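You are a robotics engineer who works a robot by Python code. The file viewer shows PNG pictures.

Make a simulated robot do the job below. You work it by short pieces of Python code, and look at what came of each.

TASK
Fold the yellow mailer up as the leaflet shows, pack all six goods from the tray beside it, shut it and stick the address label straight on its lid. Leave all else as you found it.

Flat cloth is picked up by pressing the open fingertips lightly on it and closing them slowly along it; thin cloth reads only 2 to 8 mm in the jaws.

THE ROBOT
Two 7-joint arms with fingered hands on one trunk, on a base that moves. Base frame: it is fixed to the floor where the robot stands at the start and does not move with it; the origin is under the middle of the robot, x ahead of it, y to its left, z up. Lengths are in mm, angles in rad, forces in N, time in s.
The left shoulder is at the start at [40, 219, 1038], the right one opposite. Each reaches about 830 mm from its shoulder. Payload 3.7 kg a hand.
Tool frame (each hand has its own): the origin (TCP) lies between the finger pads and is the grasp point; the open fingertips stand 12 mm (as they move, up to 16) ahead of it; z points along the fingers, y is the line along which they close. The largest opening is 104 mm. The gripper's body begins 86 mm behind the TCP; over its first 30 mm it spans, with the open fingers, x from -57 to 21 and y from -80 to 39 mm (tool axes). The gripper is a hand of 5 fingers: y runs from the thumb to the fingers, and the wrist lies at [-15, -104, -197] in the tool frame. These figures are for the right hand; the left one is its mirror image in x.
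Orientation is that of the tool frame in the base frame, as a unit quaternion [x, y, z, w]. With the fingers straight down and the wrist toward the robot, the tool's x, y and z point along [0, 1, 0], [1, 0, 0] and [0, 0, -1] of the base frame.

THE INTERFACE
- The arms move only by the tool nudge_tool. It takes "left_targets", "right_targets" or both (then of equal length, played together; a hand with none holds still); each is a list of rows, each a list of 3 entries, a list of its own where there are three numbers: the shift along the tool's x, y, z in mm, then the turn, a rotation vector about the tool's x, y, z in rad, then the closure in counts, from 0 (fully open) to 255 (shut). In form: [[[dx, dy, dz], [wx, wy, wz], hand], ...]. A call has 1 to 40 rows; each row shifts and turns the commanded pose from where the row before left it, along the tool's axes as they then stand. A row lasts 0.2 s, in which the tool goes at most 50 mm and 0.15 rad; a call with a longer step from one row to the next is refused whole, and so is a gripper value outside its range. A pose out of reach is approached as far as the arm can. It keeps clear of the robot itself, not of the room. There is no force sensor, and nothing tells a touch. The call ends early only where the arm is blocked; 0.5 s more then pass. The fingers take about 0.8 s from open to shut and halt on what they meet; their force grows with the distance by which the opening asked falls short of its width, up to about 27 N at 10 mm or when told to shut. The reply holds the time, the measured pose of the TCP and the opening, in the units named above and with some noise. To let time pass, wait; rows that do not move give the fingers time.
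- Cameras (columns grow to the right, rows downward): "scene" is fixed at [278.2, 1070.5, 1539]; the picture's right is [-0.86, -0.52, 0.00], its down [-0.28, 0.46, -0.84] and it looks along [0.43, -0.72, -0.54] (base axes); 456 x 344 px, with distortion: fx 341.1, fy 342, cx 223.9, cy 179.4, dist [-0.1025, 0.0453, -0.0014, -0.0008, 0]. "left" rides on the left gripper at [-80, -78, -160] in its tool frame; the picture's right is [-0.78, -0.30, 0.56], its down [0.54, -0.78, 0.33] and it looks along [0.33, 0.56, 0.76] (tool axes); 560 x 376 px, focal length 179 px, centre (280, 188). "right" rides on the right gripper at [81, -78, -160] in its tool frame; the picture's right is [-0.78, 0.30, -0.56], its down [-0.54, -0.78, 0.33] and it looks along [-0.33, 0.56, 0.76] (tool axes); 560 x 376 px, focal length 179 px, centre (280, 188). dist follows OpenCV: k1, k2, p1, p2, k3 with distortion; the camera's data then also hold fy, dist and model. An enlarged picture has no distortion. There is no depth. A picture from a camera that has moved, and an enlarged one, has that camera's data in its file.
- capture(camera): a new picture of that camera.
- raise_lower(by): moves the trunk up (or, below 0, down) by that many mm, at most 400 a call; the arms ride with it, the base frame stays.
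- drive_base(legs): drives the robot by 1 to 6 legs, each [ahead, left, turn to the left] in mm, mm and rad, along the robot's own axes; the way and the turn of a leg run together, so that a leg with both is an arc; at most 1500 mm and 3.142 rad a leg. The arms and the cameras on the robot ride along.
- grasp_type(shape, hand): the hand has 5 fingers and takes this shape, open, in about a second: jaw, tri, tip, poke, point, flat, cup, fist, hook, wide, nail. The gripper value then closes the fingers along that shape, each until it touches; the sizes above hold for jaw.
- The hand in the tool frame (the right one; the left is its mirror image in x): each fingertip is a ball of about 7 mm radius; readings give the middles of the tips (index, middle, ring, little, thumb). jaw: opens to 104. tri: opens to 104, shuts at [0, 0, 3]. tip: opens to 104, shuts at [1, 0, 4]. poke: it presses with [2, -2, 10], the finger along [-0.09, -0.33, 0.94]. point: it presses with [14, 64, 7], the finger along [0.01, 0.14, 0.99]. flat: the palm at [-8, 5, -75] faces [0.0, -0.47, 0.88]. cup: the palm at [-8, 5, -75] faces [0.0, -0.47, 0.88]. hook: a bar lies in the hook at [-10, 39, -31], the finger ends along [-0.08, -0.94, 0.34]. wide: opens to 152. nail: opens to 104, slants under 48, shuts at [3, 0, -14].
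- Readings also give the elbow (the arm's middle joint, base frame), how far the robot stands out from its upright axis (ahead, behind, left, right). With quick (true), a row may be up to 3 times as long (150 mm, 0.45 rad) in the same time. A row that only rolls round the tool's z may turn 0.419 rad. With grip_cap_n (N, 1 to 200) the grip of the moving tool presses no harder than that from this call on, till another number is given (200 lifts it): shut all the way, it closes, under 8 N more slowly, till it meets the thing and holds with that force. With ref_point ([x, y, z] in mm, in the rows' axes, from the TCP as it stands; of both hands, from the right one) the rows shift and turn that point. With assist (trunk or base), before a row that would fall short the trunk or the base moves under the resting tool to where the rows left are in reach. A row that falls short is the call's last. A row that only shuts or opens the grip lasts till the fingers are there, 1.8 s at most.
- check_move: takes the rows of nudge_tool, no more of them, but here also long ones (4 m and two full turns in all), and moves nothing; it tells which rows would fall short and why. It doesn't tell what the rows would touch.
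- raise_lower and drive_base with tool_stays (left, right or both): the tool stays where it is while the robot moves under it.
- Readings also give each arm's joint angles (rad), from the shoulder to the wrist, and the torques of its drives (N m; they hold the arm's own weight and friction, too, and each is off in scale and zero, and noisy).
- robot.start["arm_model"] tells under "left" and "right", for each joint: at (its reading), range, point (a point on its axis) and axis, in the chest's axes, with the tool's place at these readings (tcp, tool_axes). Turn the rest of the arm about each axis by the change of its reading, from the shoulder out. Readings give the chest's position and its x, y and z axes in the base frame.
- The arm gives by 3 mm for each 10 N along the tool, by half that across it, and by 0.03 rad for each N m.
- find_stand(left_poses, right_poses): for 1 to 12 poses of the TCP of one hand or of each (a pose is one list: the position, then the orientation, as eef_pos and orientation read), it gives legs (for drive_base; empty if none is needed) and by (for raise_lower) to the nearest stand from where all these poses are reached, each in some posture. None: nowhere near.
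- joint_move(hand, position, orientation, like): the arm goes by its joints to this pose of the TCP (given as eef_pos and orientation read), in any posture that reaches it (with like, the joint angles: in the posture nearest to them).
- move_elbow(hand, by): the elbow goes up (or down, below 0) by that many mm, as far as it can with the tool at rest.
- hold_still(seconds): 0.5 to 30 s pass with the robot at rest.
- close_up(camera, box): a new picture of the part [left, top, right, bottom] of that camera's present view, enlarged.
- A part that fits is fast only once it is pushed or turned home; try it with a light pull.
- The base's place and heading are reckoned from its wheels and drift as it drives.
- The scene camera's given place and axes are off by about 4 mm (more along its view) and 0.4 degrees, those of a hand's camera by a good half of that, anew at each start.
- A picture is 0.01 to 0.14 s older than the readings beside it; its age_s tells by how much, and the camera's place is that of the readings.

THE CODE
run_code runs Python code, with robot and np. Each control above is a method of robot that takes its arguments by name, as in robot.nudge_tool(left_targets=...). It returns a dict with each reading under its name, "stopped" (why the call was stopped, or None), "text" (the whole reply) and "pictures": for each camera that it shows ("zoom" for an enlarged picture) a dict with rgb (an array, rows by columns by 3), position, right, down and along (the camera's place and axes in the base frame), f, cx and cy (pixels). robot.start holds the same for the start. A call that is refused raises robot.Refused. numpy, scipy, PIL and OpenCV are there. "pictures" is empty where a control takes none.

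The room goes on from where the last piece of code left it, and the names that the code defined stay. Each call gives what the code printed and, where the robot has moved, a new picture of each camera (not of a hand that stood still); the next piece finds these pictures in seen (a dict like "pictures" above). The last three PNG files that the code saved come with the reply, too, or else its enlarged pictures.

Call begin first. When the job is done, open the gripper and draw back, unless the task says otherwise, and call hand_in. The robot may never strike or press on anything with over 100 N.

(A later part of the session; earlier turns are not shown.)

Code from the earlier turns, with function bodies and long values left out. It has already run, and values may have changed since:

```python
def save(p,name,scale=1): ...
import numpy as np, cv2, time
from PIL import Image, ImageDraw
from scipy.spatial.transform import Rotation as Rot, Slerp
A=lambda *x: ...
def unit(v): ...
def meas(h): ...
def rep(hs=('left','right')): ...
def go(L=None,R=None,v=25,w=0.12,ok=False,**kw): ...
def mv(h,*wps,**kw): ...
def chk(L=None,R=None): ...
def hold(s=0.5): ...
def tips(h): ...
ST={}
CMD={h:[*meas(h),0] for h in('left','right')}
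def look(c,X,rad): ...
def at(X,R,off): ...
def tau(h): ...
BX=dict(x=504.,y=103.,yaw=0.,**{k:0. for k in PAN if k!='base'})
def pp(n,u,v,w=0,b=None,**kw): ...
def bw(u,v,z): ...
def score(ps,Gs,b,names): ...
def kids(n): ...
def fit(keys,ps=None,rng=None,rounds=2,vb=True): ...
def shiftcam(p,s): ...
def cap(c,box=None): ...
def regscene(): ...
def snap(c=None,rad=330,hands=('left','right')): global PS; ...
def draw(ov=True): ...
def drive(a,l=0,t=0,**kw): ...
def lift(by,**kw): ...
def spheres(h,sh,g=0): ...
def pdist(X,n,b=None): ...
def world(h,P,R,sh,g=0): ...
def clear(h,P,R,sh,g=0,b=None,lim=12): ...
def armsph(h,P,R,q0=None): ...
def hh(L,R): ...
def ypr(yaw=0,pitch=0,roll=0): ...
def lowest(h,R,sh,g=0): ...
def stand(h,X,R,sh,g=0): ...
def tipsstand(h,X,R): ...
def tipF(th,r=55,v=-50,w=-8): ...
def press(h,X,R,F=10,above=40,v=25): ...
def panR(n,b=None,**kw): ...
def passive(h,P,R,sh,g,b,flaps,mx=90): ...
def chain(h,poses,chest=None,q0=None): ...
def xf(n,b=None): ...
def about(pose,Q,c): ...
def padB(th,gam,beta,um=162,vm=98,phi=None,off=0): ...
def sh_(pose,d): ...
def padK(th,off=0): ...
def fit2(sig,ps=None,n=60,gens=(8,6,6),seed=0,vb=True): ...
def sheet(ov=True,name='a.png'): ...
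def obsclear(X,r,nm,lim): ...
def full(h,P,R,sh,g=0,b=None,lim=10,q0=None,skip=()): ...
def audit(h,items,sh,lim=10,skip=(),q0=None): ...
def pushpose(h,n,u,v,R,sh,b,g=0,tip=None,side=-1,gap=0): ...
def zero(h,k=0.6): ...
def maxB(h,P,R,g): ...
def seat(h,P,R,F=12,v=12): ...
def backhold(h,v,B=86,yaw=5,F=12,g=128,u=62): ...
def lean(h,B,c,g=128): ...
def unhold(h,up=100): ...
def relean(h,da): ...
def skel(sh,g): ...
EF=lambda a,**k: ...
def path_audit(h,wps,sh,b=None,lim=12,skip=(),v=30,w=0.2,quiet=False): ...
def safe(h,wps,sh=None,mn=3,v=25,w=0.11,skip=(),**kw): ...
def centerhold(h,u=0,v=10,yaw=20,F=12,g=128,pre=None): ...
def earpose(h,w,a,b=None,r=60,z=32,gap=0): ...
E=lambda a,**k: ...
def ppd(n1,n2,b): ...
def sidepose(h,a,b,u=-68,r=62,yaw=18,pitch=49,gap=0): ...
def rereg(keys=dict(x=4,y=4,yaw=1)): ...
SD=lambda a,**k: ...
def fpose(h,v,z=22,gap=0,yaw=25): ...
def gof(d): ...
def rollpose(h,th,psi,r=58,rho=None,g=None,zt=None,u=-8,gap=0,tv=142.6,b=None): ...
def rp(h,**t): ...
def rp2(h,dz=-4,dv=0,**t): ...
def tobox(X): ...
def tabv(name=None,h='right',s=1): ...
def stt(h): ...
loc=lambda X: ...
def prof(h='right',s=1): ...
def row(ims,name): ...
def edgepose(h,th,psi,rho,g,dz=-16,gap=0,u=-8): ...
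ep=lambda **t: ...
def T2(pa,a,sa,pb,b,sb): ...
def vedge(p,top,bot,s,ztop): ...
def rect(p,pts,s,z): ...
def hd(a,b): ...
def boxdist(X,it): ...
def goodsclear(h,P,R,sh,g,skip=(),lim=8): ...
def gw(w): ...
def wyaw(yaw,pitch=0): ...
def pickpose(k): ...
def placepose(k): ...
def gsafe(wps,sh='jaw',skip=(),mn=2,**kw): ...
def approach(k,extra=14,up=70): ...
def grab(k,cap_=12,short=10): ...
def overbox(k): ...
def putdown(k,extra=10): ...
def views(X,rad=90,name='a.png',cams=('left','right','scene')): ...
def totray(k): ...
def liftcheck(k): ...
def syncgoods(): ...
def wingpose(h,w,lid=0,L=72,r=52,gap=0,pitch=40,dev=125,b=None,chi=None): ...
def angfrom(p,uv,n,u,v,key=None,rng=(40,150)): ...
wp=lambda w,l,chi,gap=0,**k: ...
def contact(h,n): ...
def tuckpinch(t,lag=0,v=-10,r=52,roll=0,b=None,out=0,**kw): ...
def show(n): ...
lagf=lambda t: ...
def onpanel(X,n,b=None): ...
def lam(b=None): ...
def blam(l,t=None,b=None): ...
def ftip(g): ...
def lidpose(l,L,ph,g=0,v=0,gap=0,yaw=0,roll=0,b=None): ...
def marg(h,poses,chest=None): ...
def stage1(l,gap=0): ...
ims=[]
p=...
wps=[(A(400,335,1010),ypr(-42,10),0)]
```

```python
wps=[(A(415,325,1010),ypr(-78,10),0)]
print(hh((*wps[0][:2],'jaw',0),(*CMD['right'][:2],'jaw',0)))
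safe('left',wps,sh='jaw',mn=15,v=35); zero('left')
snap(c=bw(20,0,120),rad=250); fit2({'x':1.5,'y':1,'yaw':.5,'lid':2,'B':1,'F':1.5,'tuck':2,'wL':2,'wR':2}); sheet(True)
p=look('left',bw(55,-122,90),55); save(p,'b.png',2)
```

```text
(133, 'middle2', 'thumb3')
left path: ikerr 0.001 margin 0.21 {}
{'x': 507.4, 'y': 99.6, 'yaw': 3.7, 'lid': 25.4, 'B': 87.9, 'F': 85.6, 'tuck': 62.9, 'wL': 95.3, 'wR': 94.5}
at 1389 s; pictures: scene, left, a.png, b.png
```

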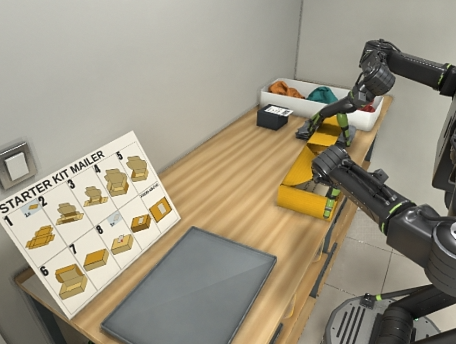

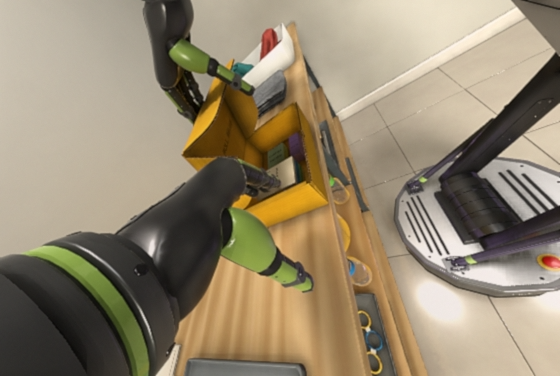

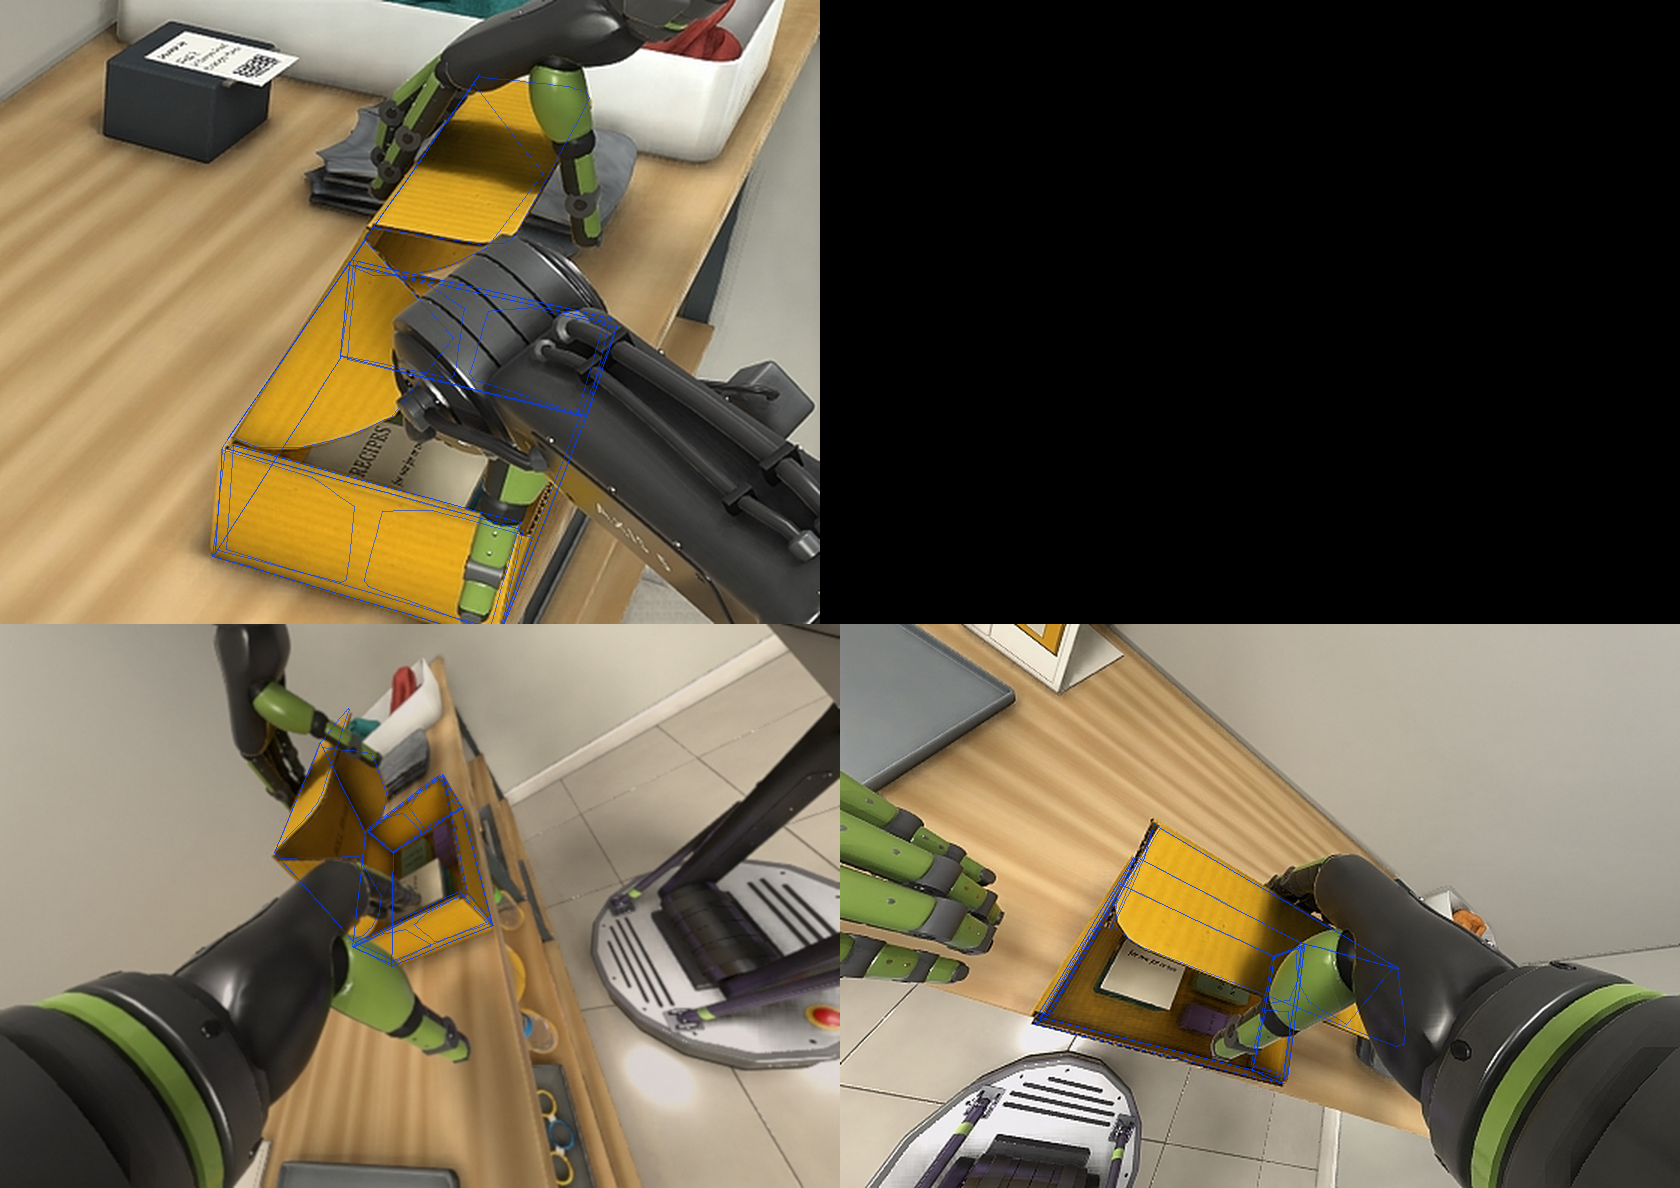

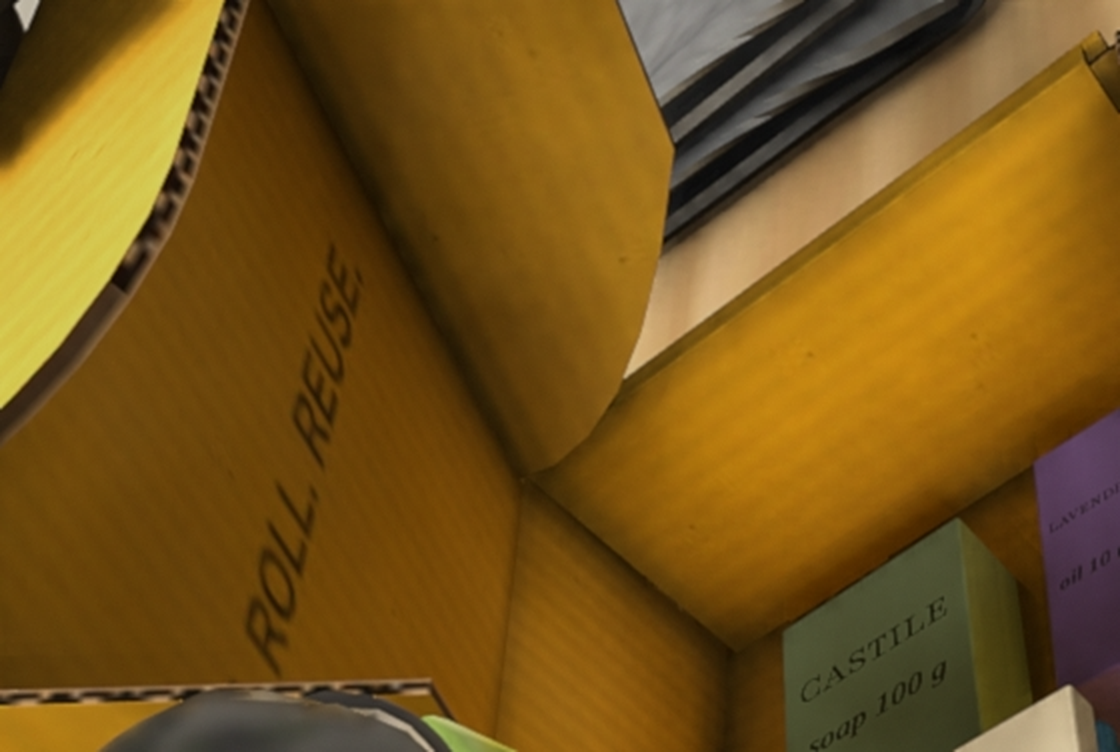

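```python
def fstop(yaw,pitch,gap=0,v=22,z=32,b=None):
    b=BX if b is None else b
    return pushpose('left','F',-86.5-z,v,wyaw(yaw,pitch),'point',b,gap=gap)
Rr=CMD['right']; b45=blam(45,None,dict(BX,x=528,yaw=0)); P45,R45,_=lidpose(45,135,3,v=8,b=b45)
for yaw,pitch in [(-60,30),(-70,35),(-70,50),(-75,60),(-60,55)]:
    P,R=fstop(yaw,pitch); print(yaw,pitch,P.round(), hh((P,R,'point',0),(Rr[0],Rr[1],'jaw',0)), hh((P+A(25,0,0),R,'point',0),(P45,R45,'jaw',0)))
    audit('left',[('s',P,R,0,BX),('pre',P+A(-25,0,0),R,0,BX)],'point',lim=25)
```

```text
-60 30 [394. 167. 867.] (122, 'palm', 'thumb3') (90, 'palm', 'thumb3')
s OK m0.29 el2.22 base:25(index3) F:-9(ring2) eFL:-3(palm) oL:-7(palm) sL:-6(palm) iL:-6(palm)
pre OK m0.24 el2.27 F:-3(little1) eFL:9(palm) oL:12(palm) sL:11(little1) iL:11(little1)
-70 35 [404. 167. 863.] (128, 'palm', 'thumb3') (101, 'palm', 'thumb3')
s OK m0.45 el2.06 base:22(middle2) F:-13(palm) eFL:-12(palm) oL:-13(palm) sL:-16(palm) iL:-13(palm) table:23(middle2)
pre OK m0.39 el2.12 F:-11(palm) eFL:-9(palm) oL:-5(palm) sL:-3(palm) iL:-3(palm)
-70 50 [408. 158. 851.] (151, 'palm', 'thumb3') (119, 'index1', 'thumb3')
s OK m0.67 el1.84 base:6(middle2) F:-14(palm) eFL:-13(palm) oL:-11(palm) sL:5(palm) iL:-14(palm) table:7(middle2)
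pre OK m0.62 el1.89 base:12(little2) F:-11(palm) eFL:-9(palm) oL:-5(palm) sL:7(palm) iL:-2(little1) table:13(ring2)
-75 60 [413. 150. 845.] (160, 'index1', 'thumb3') (126, 'index2', 'thumb3')
s OK m0.53 el1.61 base:-6(middle2) F:-14(palm) eFL:-14(palm) oL:-15(palm) sL:20(palm) iL:-14(palm) table:-17(fore)
pre OK m0.53 el1.67 base:-2(little3) F:-15(palm) eFL:-15(palm) oL:-12(palm) sL:19(palm) iL:-8(palm) table:-3(palm)
-60 55 [402. 153. 848.] (157, 'index1', 'thumb3') (121, 'index1', 'thumb3')
s OK m0.66 el1.85 base:2(ring2) F:-13(palm) eFL:-13(palm) oL:-10(palm) sL:12(palm) iL:-9(palm) table:3(ring2)
pre OK m0.62 el1.89 base:16(little2) F:1(little1) eFL:7(little1) oL:11(little1) sL:24(palm) iL:14(little1) table:15(little2)
at 1389 s; pictures: none, as the robot has not moved
```

```python
def frontstop(R,sh,g,v,z,tipi,b=None):
    b=BX if b is None else b
    C,r,nm=spheres('left',sh,g); idx=np.where(nm==tipi)[0][-1]
    eu=unit(bw(1,0,0)-bw(0,0,0)); P=at(bw(-150,v,z),R,C[idx])
    for k in range(40):
        X,r,nm=world('left',P,R,sh,g); D=np.min([pdist(X,n,b)-r for n in('F','oL','sL')],0); d=D.min()
        if d<0.2: break
        P=P+eu*d
    i=D.argmin(); others=sorted([(round(float(D[nm==n].min())),str(n)) for n in set(nm)])[:4]
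    return P,tobox(X[i]).round(),others
for sh,g,tipi in (('jaw',0,'little3'),('jaw',255,'middle3'),('poke',0,'index3')):
  for yaw,pitch,roll in [(-90,0,0),(-90,20,0),(-75,20,0),(-60,30,0),(-50,45,0),(-90,20,-15),(-90,20,15),(-60,60,0)]:
    R=wyaw(yaw,pitch); R=Rot.from_rotvec(R.apply(A(0,1,0))*np.radians(roll))*R
    P,c,o=frontstop(R,sh,g,22,42,tipi)
    q,e,m,oo=full('left',P-A(20,0,0),R,sh,g,BX,15)
    print(sh,g,yaw,pitch,roll,c,o,'e%.3f m%.2f el%.2f'%(e,m,q[3]),oo,hh((P,R,sh,g),(Rr[0],Rr[1],'jaw',0)),hh((P+A(22,0,0),R,sh,g),(P45,R45,'jaw',0)))
```

```text
jaw 0 -90 0 0 [-101.   31.   78.] [(0, 'little1'), (1, 'little2'), (4, 'little3'), (13, 'palm')] e0.001 m0.16 el2.35 {} (87, 'palm', 'thumb3') (60, 'palm', 'thumb3')
jaw 0 -90 20 0 [-101.   59.   81.] [(0, 'little1'), (3, 'little2'), (3, 'palm'), (7, 'little3')] e0.000 m0.30 el2.21 {} (113, 'palm', 'thumb3') (82, 'palm', 'thumb3')
jaw 0 -75 20 0 [-101.   43.   73.] [(0, 'little1'), (0, 'little2'), (1, 'little3'), (8, 'palm')] e0.000 m0.18 el2.33 {} (114, 'palm', 'thumb3') (80, 'palm', 'thumb3')
jaw 0 -60 30 0 [-98.  22.  42.] [(0, 'little3'), (2, 'little2'), (7, 'little1'), (9, 'ring3')] e0.000 m0.20 el2.31 {} (127, 'palm', 'thumb3') (88, 'palm', 'thumb3')
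jaw 0 -50 45 0 [-98.  22.  42.] [(0, 'little3'), (4, 'ring3'), (6, 'little2'), (11, 'ring2')] e0.000 m0.38 el2.13 {} (142, 'little1', 'thumb3') (100, 'middle1', 'thumb3')
jaw 0 -90 20 -15 [-96. 134.  97.] [(0, 'palm'), (2, 'little1'), (14, 'little2'), (20, 'ring1')] e0.000 m0.38 el2.13 {'F': (12, 'palm'), 'eFL': (14, 'palm'), 'oL': (15, 'palm')} (114, 'palm', 'thumb3') (79, 'palm', 'thumb3')
jaw 0 -90 20 15 [-98.  22.  42.] [(0, 'little3'), (1, 'little2'), (3, 'little1'), (8, 'palm')] e0.001 m0.24 el2.27 {} (117, 'palm', 'thumb3') (84, 'palm', 'thumb3')
jaw 0 -60 60 0 [-98.  22.  42.] [(0, 'little3'), (5, 'little2'), (6, 'ring3'), (12, 'little1')] e0.000 m0.61 el1.86 {} (151, 'ring1', 'thumb3') (105, 'middle1', 'thumb3')
jaw 255 -90 0 0 [-101.    6.   78.] [(0, 'little2'), (2, 'little3'), (6, 'little1'), (16, 'ring1')] e0.000 m0.18 el2.34 {} (39, 'wrist', 'thumb3') (13, 'palm', 'thumb3')
jaw 255 -90 20 0 [-101.   19.   81.] [(0, 'little2'), (1, 'little3'), (9, 'little1'), (15, 'ring2')] e0.000 m0.23 el2.29 {} (66, 'palm', 'thumb3') (30, 'palm', 'thumb3')
jaw 255 -75 20 0 [-101.   28.   81.] [(0, 'little2'), (2, 'little3'), (9, 'little1'), (13, 'ring2')] e0.000 m0.11 el2.41 {} (69, 'palm', 'thumb3') (30, 'palm', 'thumb3')
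jaw 255 -60 30 0 [-101.   42.   80.] [(0, 'little2'), (1, 'little3'), (9, 'little1'), (11, 'ring2')] e0.000 m0.09 el2.43 {} (78, 'palm', 'thumb3') (39, 'palm', 'thumb3')
jaw 255 -50 45 0 [-101.   52.   71.] [(0, 'little2'), (0, 'little3'), (7, 'little1'), (7, 'ring2')] e0.000 m0.21 el2.30 {} (95, 'palm', 'thumb3') (56, 'palm', 'thumb3')
jaw 255 -90 20 -15 [-101.   14.   78.] [(0, 'little1'), (0, 'little2'), (7, 'little3'), (16, 'ring1')] e0.000 m0.37 el2.14 {} (71, 'palm', 'thumb3') (31, 'palm', 'thumb3')
jaw 255 -90 20 15 [-100.   26.   65.] [(0, 'little3'), (2, 'little2'), (12, 'ring3'), (14, 'ring2')] e0.000 m0.12 el2.40 {} (69, 'palm', 'thumb3') (26, 'palm', 'thumb3')
jaw 255 -60 60 0 [-99.  47.  52.] [(0, 'little3'), (1, 'little2'), (4, 'little1'), (9, 'ring3')] e0.000 m0.45 el2.06 {} (114, 'palm', 'thumb3') (76, 'middle1', 'thumb3')
poke 0 -90 0 0 [-101.   -8.   81.] [(0, 'ring1'), (0, 'ring2'), (4, 'little1'), (5, 'little2')] e0.000 m0.24 el2.27 {'F': (9, 'little1')} (25, 'wrist', 'thumb3') (12, 'palm', 'thumb3')
poke 0 -90 20 0 [-100.   31.   82.] [(0, 'ring2'), (3, 'ring3'), (4, 'little2'), (5, 'ring1')] e0.000 m0.28 el2.24 {'F': (10, 'little2')} (60, 'palm', 'thumb3') (28, 'palm', 'thumb3')
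poke 0 -75 20 0 [-99.  33.  83.] [(0, 'ring2'), (2, 'ring1'), (3, 'little2'), (4, 'ring3')] e0.000 m0.16 el2.35 {'F': (10, 'little2')} (62, 'palm', 'thumb3') (28, 'palm', 'thumb3')
poke 0 -60 30 0 [-96.  61.  85.] [(0, 'little2'), (1, 'ring2'), (3, 'ring1'), (4, 'little3')] e0.000 m0.12 el2.40 {'F': (12, 'little1')} (70, 'palm', 'thumb3') (34, 'palm', 'thumb3')
poke 0 -50 45 0 [-100.   70.   82.] [(0, 'little2'), (3, 'ring2'), (4, 'ring1'), (6, 'little1')] e0.000 m0.22 el2.30 {'F': (15, 'little1')} (89, 'palm', 'thumb3') (49, 'palm', 'thumb3')
poke 0 -90 20 -15 [-97.  24.  78.] [(-4, 'little2'), (-3, 'little1'), (-3, 'little3'), (9, 'ring3')] e0.000 m0.40 el2.12 {'F': (14, 'little1')} (70, 'palm', 'thumb3') (30, 'palm', 'thumb3')
poke 0 -90 20 15 [-101.   30.   78.] [(0, 'middle2'), (2, 'middle3'), (3, 'ring2'), (5, 'index3')] e0.000 m0.20 el2.31 {'F': (8, 'ring2')} (53, 'palm', 'thumb3') (27, 'palm', 'thumb3')
poke 0 -60 60 0 [-100.   70.   82.] [(0, 'little2'), (2, 'little1'), (8, 'ring1'), (9, 'ring2')] e0.000 m0.44 el2.07 {} (108, 'palm', 'thumb3') (73, 'middle1', 'thumb3')
at 1389 s; pictures: none, as the robot has not moved
```

```python
Rs=wyaw(-38,45); Ps,c,o=frontstop(Rs,'jaw',0,14,36,'ring3'); print(Ps,c,o)
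wps=[(A(385,300,990),wyaw(-60,35),0),(Ps+A(-30,60,25),wyaw(-45,45),0),(Ps+A(-20,0,0),Rs,0),(Ps+A(-6,0,0),Rs,0)]
for w_ in wps: print(hh((w_[0],w_[1],'jaw',0),(Rr[0],Rr[1],'jaw',0)))
safe('left',wps,sh='jaw',mn=3,v=30); zero('left'); rep()
snap(c=bw(0,0,100),rad=280); fit2({'x':1.5,'y':1,'yaw':.5,'lid':2,'B':1,'F':1.5,'tuck':2}); sheet(True)
```

```text
[358.559 111.376 854.574] [-97.  14.  36.] [(0, 'ring3'), (1, 'little3'), (9, 'little2'), (9, 'ring2')]
(128, 'index3', 'thumb3')
(138, 'middle1', 'thumb3')
(148, 'little1', 'thumb3')
(142, 'little1', 'thumb3')
left path: ikerr 0.601 margin 0.03 {'F': (6, 'ring3')}
L [353.4 111.9 856.5] err [0.3 0.2 0.8] [0.  0.  0.1] w 102.9 q [-0.74  0.22 -0.37  2.16  1.57 -0.24 -1.7 ]
R [ 488.5  121.6 1076.2] err [-1.2 -0.6  0.9] [0.  0.2 0. ] w 96.6 q [ 1.7   0.23 -1.54  2.07  1.09 -1.75  1.83]
{'x': 505.6, 'y': 99.6, 'yaw': 3.4, 'lid': 26.8, 'B': 86.9, 'F': 85.5, 'tuck': 63.4}
at 1396 s; pictures: scene, left, a.png
```

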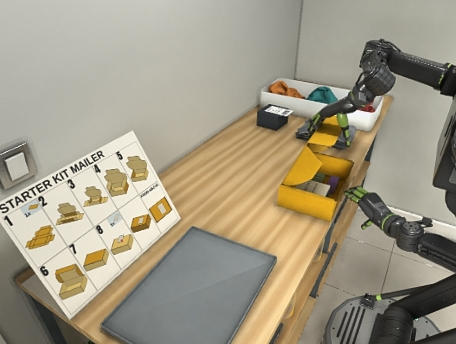

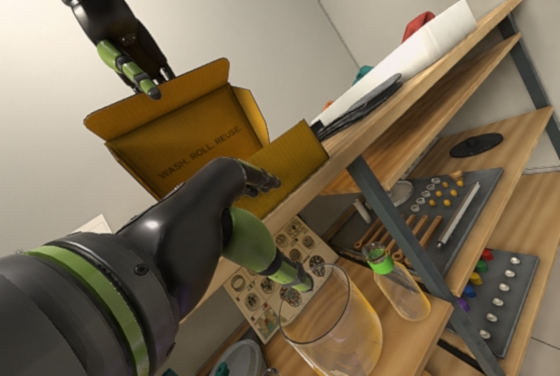

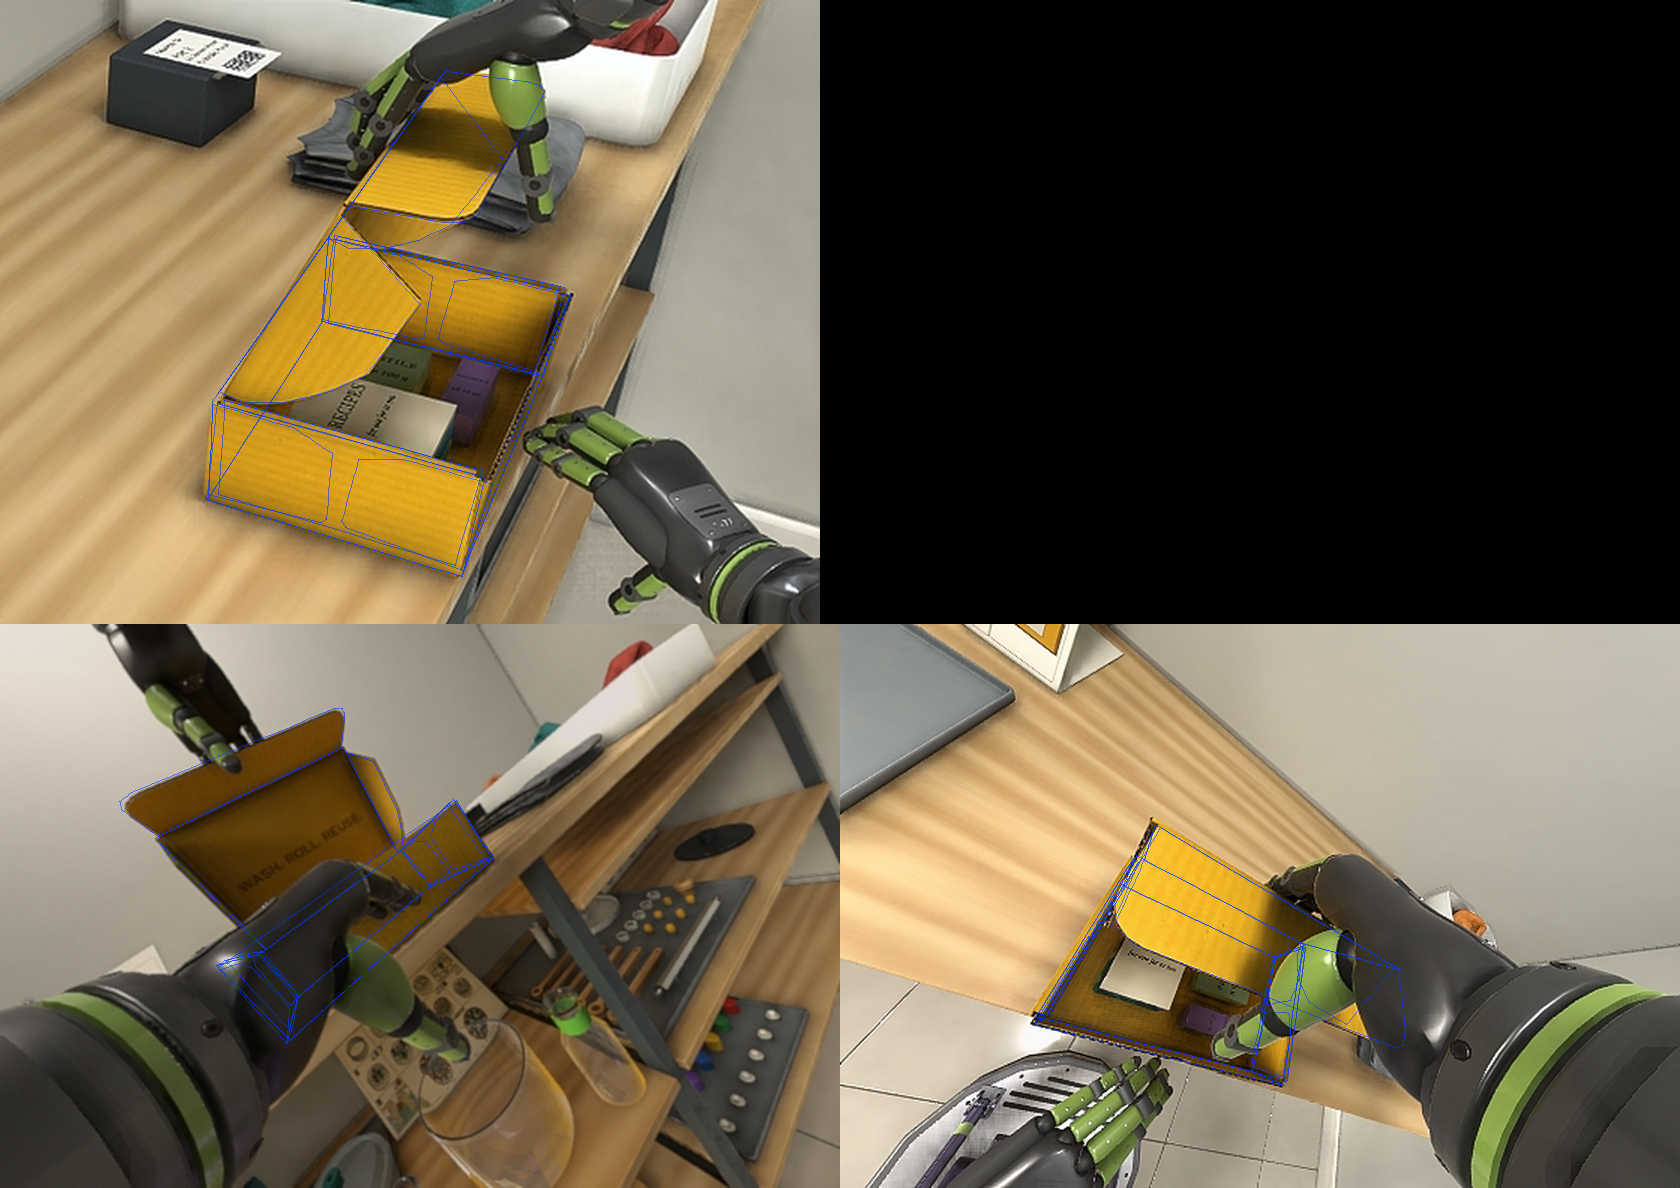

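```python
PL,RL,_=CMD['left']
mv('left',(PL+A(5,0,0),RL,0),v=5)
PL=CMD['left'][0].copy()
Lnow=onpanel(tips('right')[1],'lid')[0]; print(Lnow,lam())
Pr0,Rr0,_=CMD['right']; l0=lam(); ph0=0; Ls=[];Rs_=[]
off=None
for s in np.linspace(0,1,9):
    b=dict(BX,x=BX['x']+21*s); l=l0+(46-l0)*s; L=Lnow[0]-165-3.5*s
    P=at(pp('lid',165+L,Lnow[1],Lnow[2],blam(l,None,b)),Rr0,ftip(0))
    if off is None: off=Pr0-P; print(off); continue
    Rs_.append((P+off,Rr0,0)); Ls.append((PL+A(23*s,0,0),RL,0))
print(chk(L=Ls,R=Rs_)[:200])
go(L=Ls,R=Rs_,v=6,w=0.08); hold(); rep()
BX.update(blam(46,None,dict(BX,x=BX['x']+21)))
snap(c=bw(0,0,100),rad=280); fit2({'x':3,'y':2,'yaw':2,'lid':3,'B':1,'F':2,'tuck':2}); sheet(True); print(onpanel(tips('right'),'lid').round(1))
```

```text
[305.321   5.535  -8.026] 23.656407355146598
[ 1.1    0.876 -0.936]
every row is in reach
left fingertips at the last pose, as now bent (base frame): [[409.0, 81.0, 890.0], [423.0, 92.0, 894.0], [430.0, 107.0, 896.0], [428.0, 128.0, 907.0], [349.0, 136.0, 812.0]]
righ
L [379.6 110.4 856. ] err [-1.5 -1.3  0.3] [-0.  -0.1 -0.1] w 102.9 q [-0.64  0.24 -0.39  2.13  1.37 -0.22 -1.44]
R [ 465.9  117.5 1045.5] err [-1.  -2.1  1.1] [-0.1  0.1  0. ] w 96.7 q [ 1.65  0.22 -1.6   2.15  1.03 -1.77  1.93]
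{'x': 527.2, 'y': 100.8, 'yaw': 2.3, 'lid': 47.0, 'B': 88.6, 'F': 84.6, 'tuck': 64.8}
[[300.4  19.8 -10.3]
 [300.7   2.8  -8.5]
 [303.6 -12.8 -10.6]
 [319.8 -28.3 -20.3]
 [385.1  24.3  70.9]]
at 1402 s; pictures: scene, right, left, a.png
```

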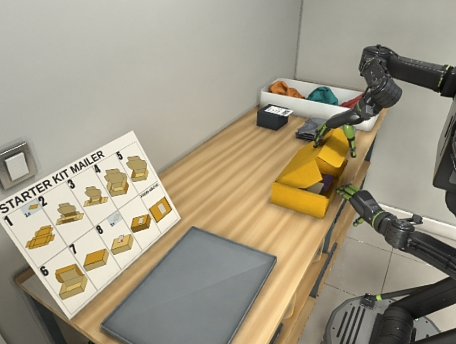

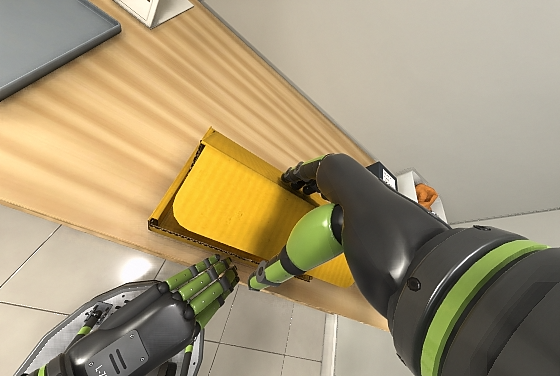

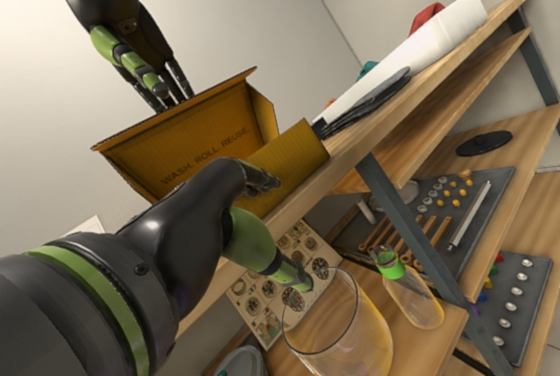

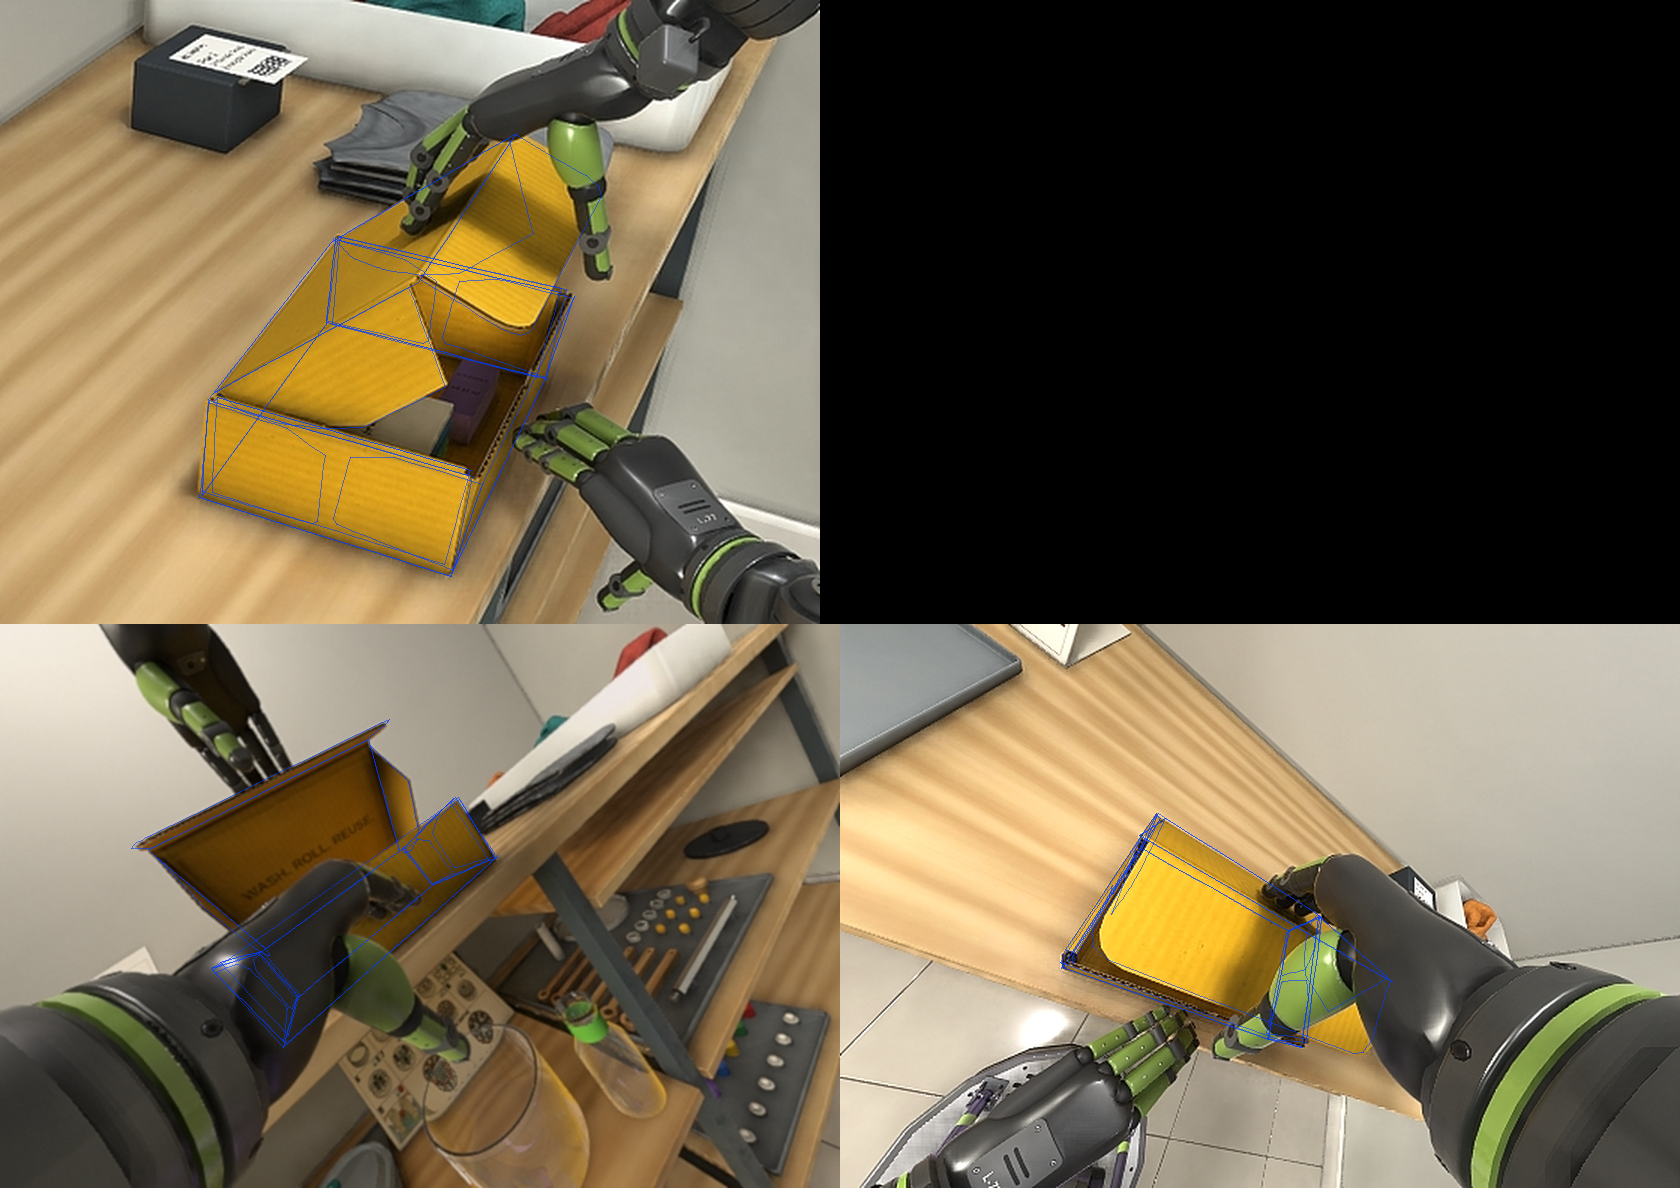

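```python
def lidarc(l1,ph1=None,n=8,dL=0,b=None):
    b=BX if b is None else b
    Ln=onpanel(tips('right')[1],'lid')[0]; P0_,R0_,g=CMD['right']; l0=lam(); ft=A(ST['right_fingertips'][1]); out=[]
    dph=0 if ph1 is None else ph1; ax=unit(bw(0,1,0)-bw(0,0,0))
    for s in np.linspace(0,1,n+1):
        l=l0+(l1-l0)*s; R=Rot.from_rotvec(-ax*np.radians(dph*s))*R0_
        L=Ln[0]-7*np.radians((l-l0)-dph*s)+dL*s
        P=at(pp('lid',L,Ln[1],Ln[2],blam(l)),R,ft)
        if s==0: off=P0_-P; continue
        out.append((P+off,R,g))
    return out
w=lidarc(69,8)
Lc=CMD['left']
print(hh((Lc[0],Lc[1],'jaw',0),(w[-1][0],w[-1][1],'jaw',0)), clear('left',Lc[0],Lc[1],'jaw',0,blam(69),30), clear('right',w[-1][0],w[-1][1],'jaw',0,blam(69),30), chk(R=w)[:100])
mv('right',*w,v=8,w=0.08); hold(); rep()
BX.update(blam(69))
snap(c=bw(0,0,80),rad=250); fit2({'x':1.5,'y':1,'yaw':1,'lid':3,'B':1,'F':1.5,'tuck':2}); sheet(True); print(onpanel(tips('right'),'lid').round(1))
```

```text
(36, 'middle1', 'thumb3') {'base': (28.9, 'ring3'), 'F': (-3.0, 'ring3'), 'tuck': (14.3, 'little1'), 'table': (26.6, 'index3')} {'lid': (-0.3, 'middle3'), 'tuck': (23.8, 'index2')} every row is in reach
right fingertips at the last pose, as now bent (base frame): [[494.0, 122.0, 9
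L [379.6 110.7 855.7] err [-1.5 -1.  -0. ] [-0.  -0.1 -0.1] w 102.9 q [-0.63  0.23 -0.39  2.13  1.37 -0.22 -1.44]
R [434.  117.  993.9] err [-2.1 -1.4  2.6] [0.1 0.  0. ] w 96.7 q [ 1.56  0.13 -1.8   2.28  0.77 -1.87  2.18]
{'x': 527.2, 'y': 102.4, 'yaw': 1.9, 'lid': 69.3, 'B': 89.2, 'F': 86.0, 'tuck': 64.2}
[[299.4  18.7 -10.1]
 [299.9   1.7  -8.4]
 [302.1 -13.9 -11.2]
 [315.2 -29.6 -24.7]
 [402.   22.4  46.9]]
at 1407 s; pictures: scene, right, a.png
```

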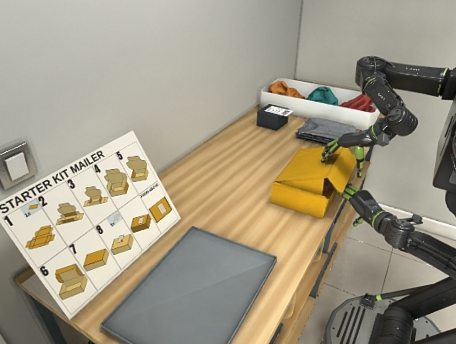

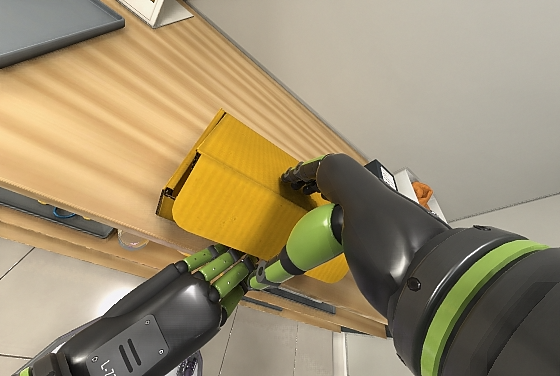

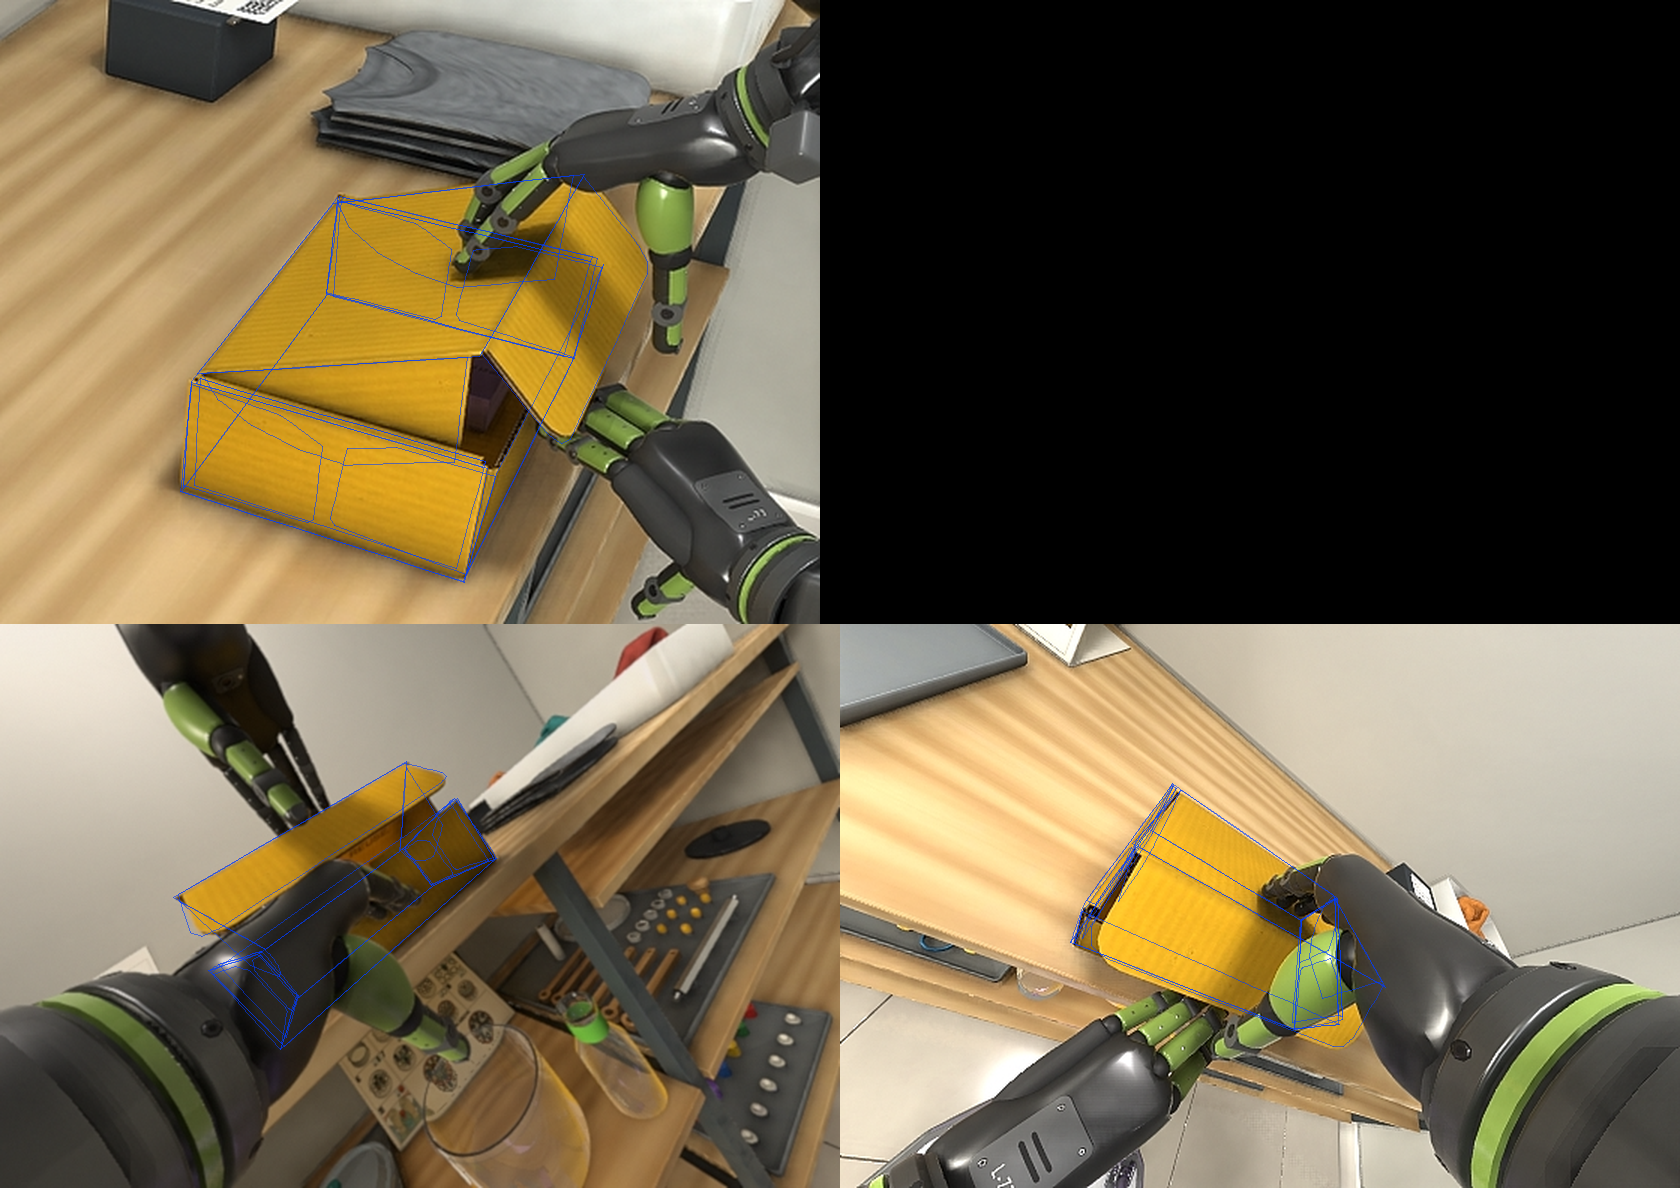

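```python
w=lidarc(30,-8,n=10)
mv('right',*w,v=14,w=0.1); hold()
P,R,g=CMD['right']; N=-panR('lid',blam(33))[:,2]
mv('right',(P+N*15+A(0,0,12),R,0),v=15); hold()
BX.update(blam(35))
snap(c=bw(10,0,110),rad=250); fit2({'x':1.5,'y':1,'yaw':1,'lid':4,'B':1,'F':1.5,'tuck':2}); sheet(True); print(lam())
```

```text
{'x': 528.5, 'y': 101.5, 'yaw': 2.0, 'lid': 31.6, 'B': 89.0, 'F': 85.2, 'tuck': 63.4}
30.589860031996395
at 1415 s; pictures: scene, right, a.png
```

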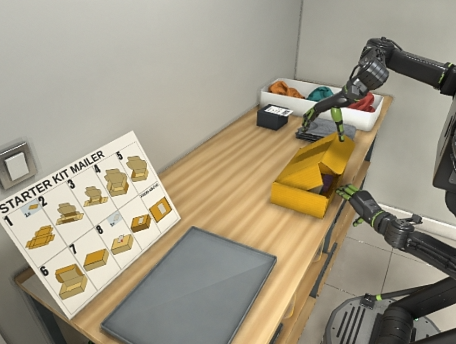

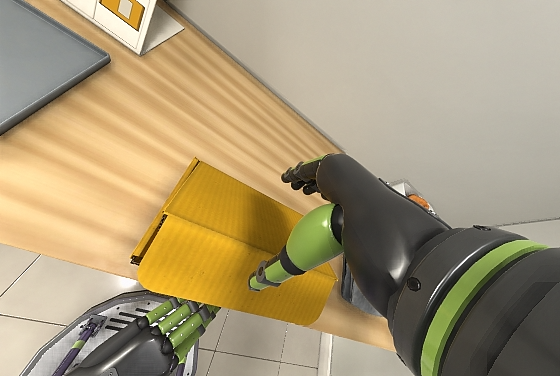

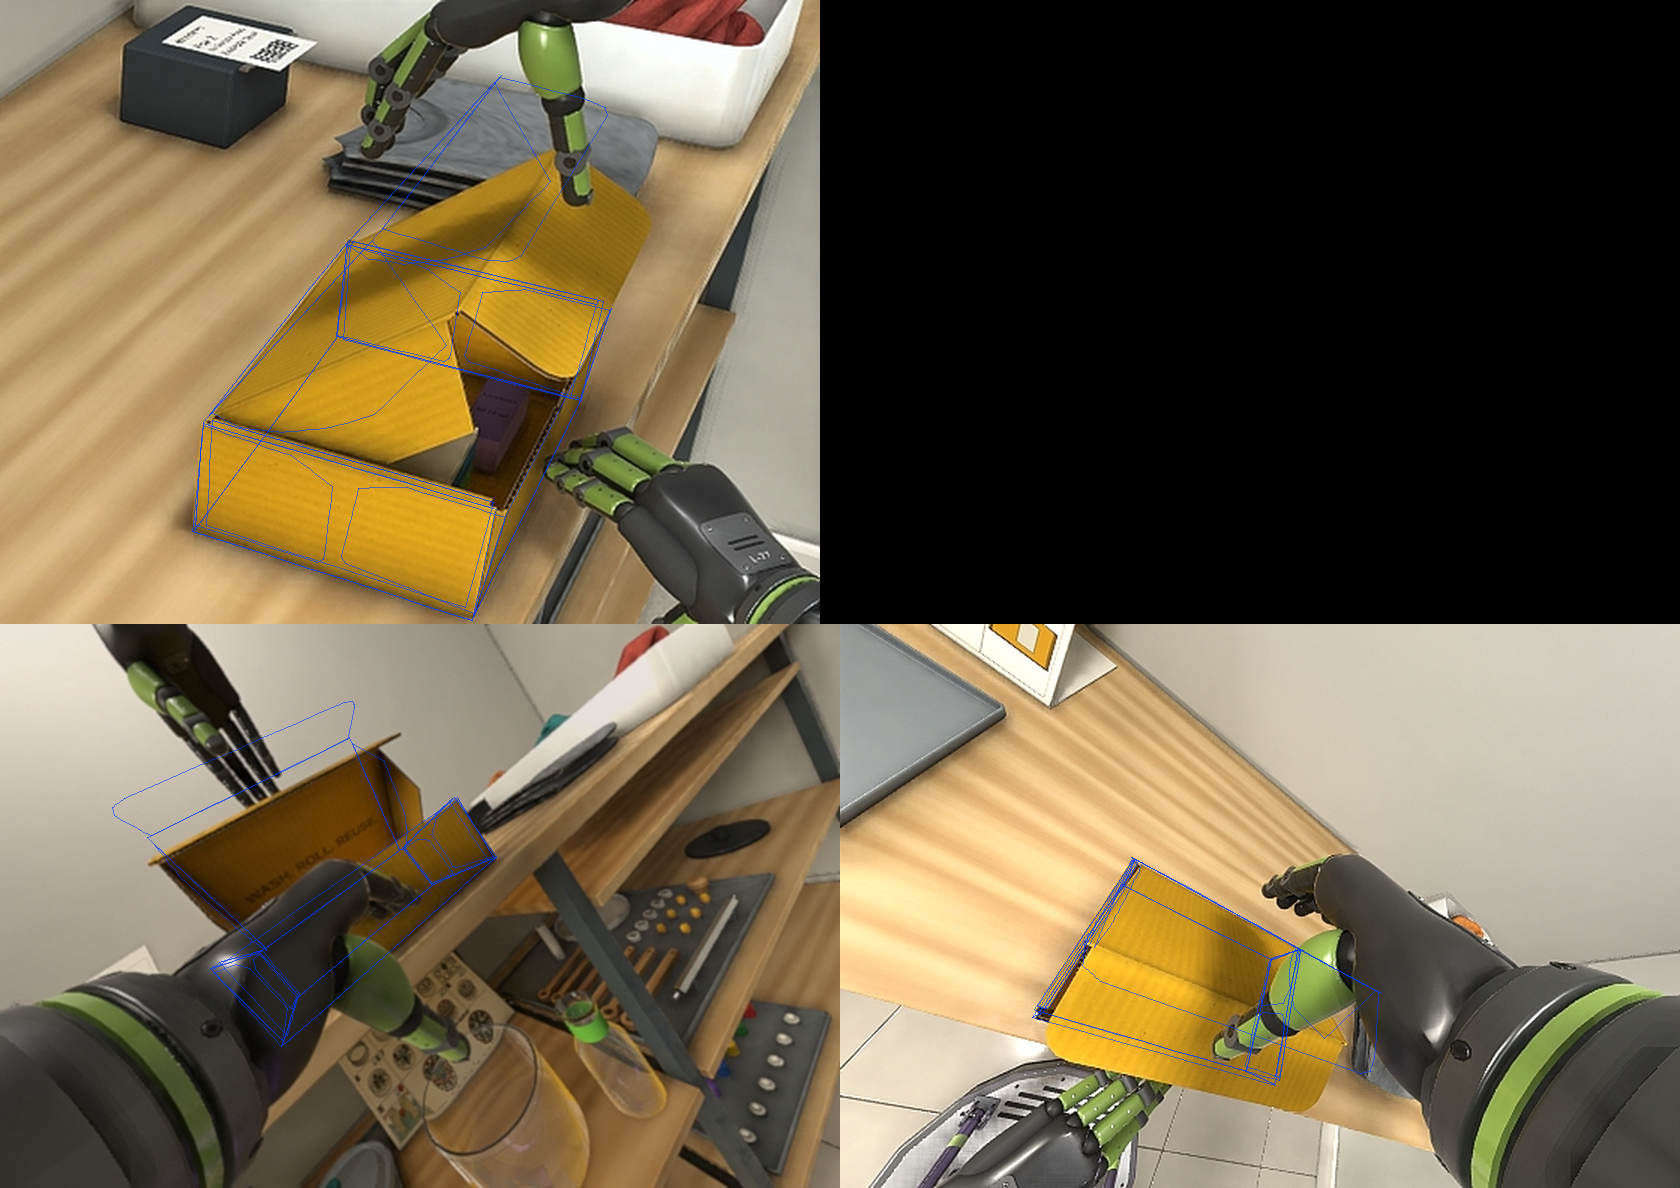

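```python
BX.update(blam(52)); fit2({'x':1.5,'y':1,'yaw':1,'lid':3,'B':1,'F':1.5,'tuck':2}); print(lam())
PL,RL,_=CMD['left']
wps=[(PL+A(-45,5,0),RL,0),(A(330,190,880),wyaw(-45,45),0),(A(385,310,990),wyaw(-65,35),0),(A(450,340,1020),wyaw(-85,15),0)]
for w_ in wps: print(hh((w_[0],w_[1],'jaw',0),(*CMD['right'][:2],'jaw',0)))
path_audit('left',wps,'jaw'); print(chk(L=wps)[:300])
mv('left',*wps,v=30,w=0.11); hold(); rep(); print(ST['left_elbow'])
snap(c=bw(10,0,110),rad=250); fit2({'x':1.5,'y':1,'yaw':1,'lid':2,'B':1,'F':1.5,'tuck':2}); sheet(True); print(lam())
```

```text
{'x': 528.6, 'y': 101.6, 'yaw': 2.0, 'lid': 52.0, 'B': 89.3, 'F': 85.2, 'tuck': 65.0}
51.302046777653004
(167, 'little2', 'thumb3')
(162, 'middle2', 'thumb3')
(146, 'middle2', 'thumb3')
(148, 'middle2', 'thumb3')
left path: ikerr 0.001 margin 0.09 {}
every row is in reach
left fingertips at the last pose, as now bent (base frame): [[449.0, 286.0, 1029.0], [466.0, 283.0, 1030.0], [482.0, 285.0, 1034.0], [497.0, 294.0, 1052.0], [445.0, 396.0, 1002.0]]
L [ 450.   339.5 1018.7] err [ 0.  -0.5 -1.3] [-0.3  0.2 -0.1] w 102.9 q [-0.73  1.87  0.4   1.98  2.68 -0.83 -1.54]
R [ 509.6  121.7 1088.6] err [0.6 0.9 2.1] [ 0.   0.1 -0. ] w 96.2 q [ 1.72  0.25 -1.53  2.02  1.09 -1.72  1.77]
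[209.0, 615.8, 1298.7]
{'x': 529.0, 'y': 103.9, 'yaw': 2.6, 'lid': 51.8, 'B': 89.4, 'F': 85.0, 'tuck': 64.5}
51.226968295478116
at 1422 s; pictures: scene, left, a.png
```

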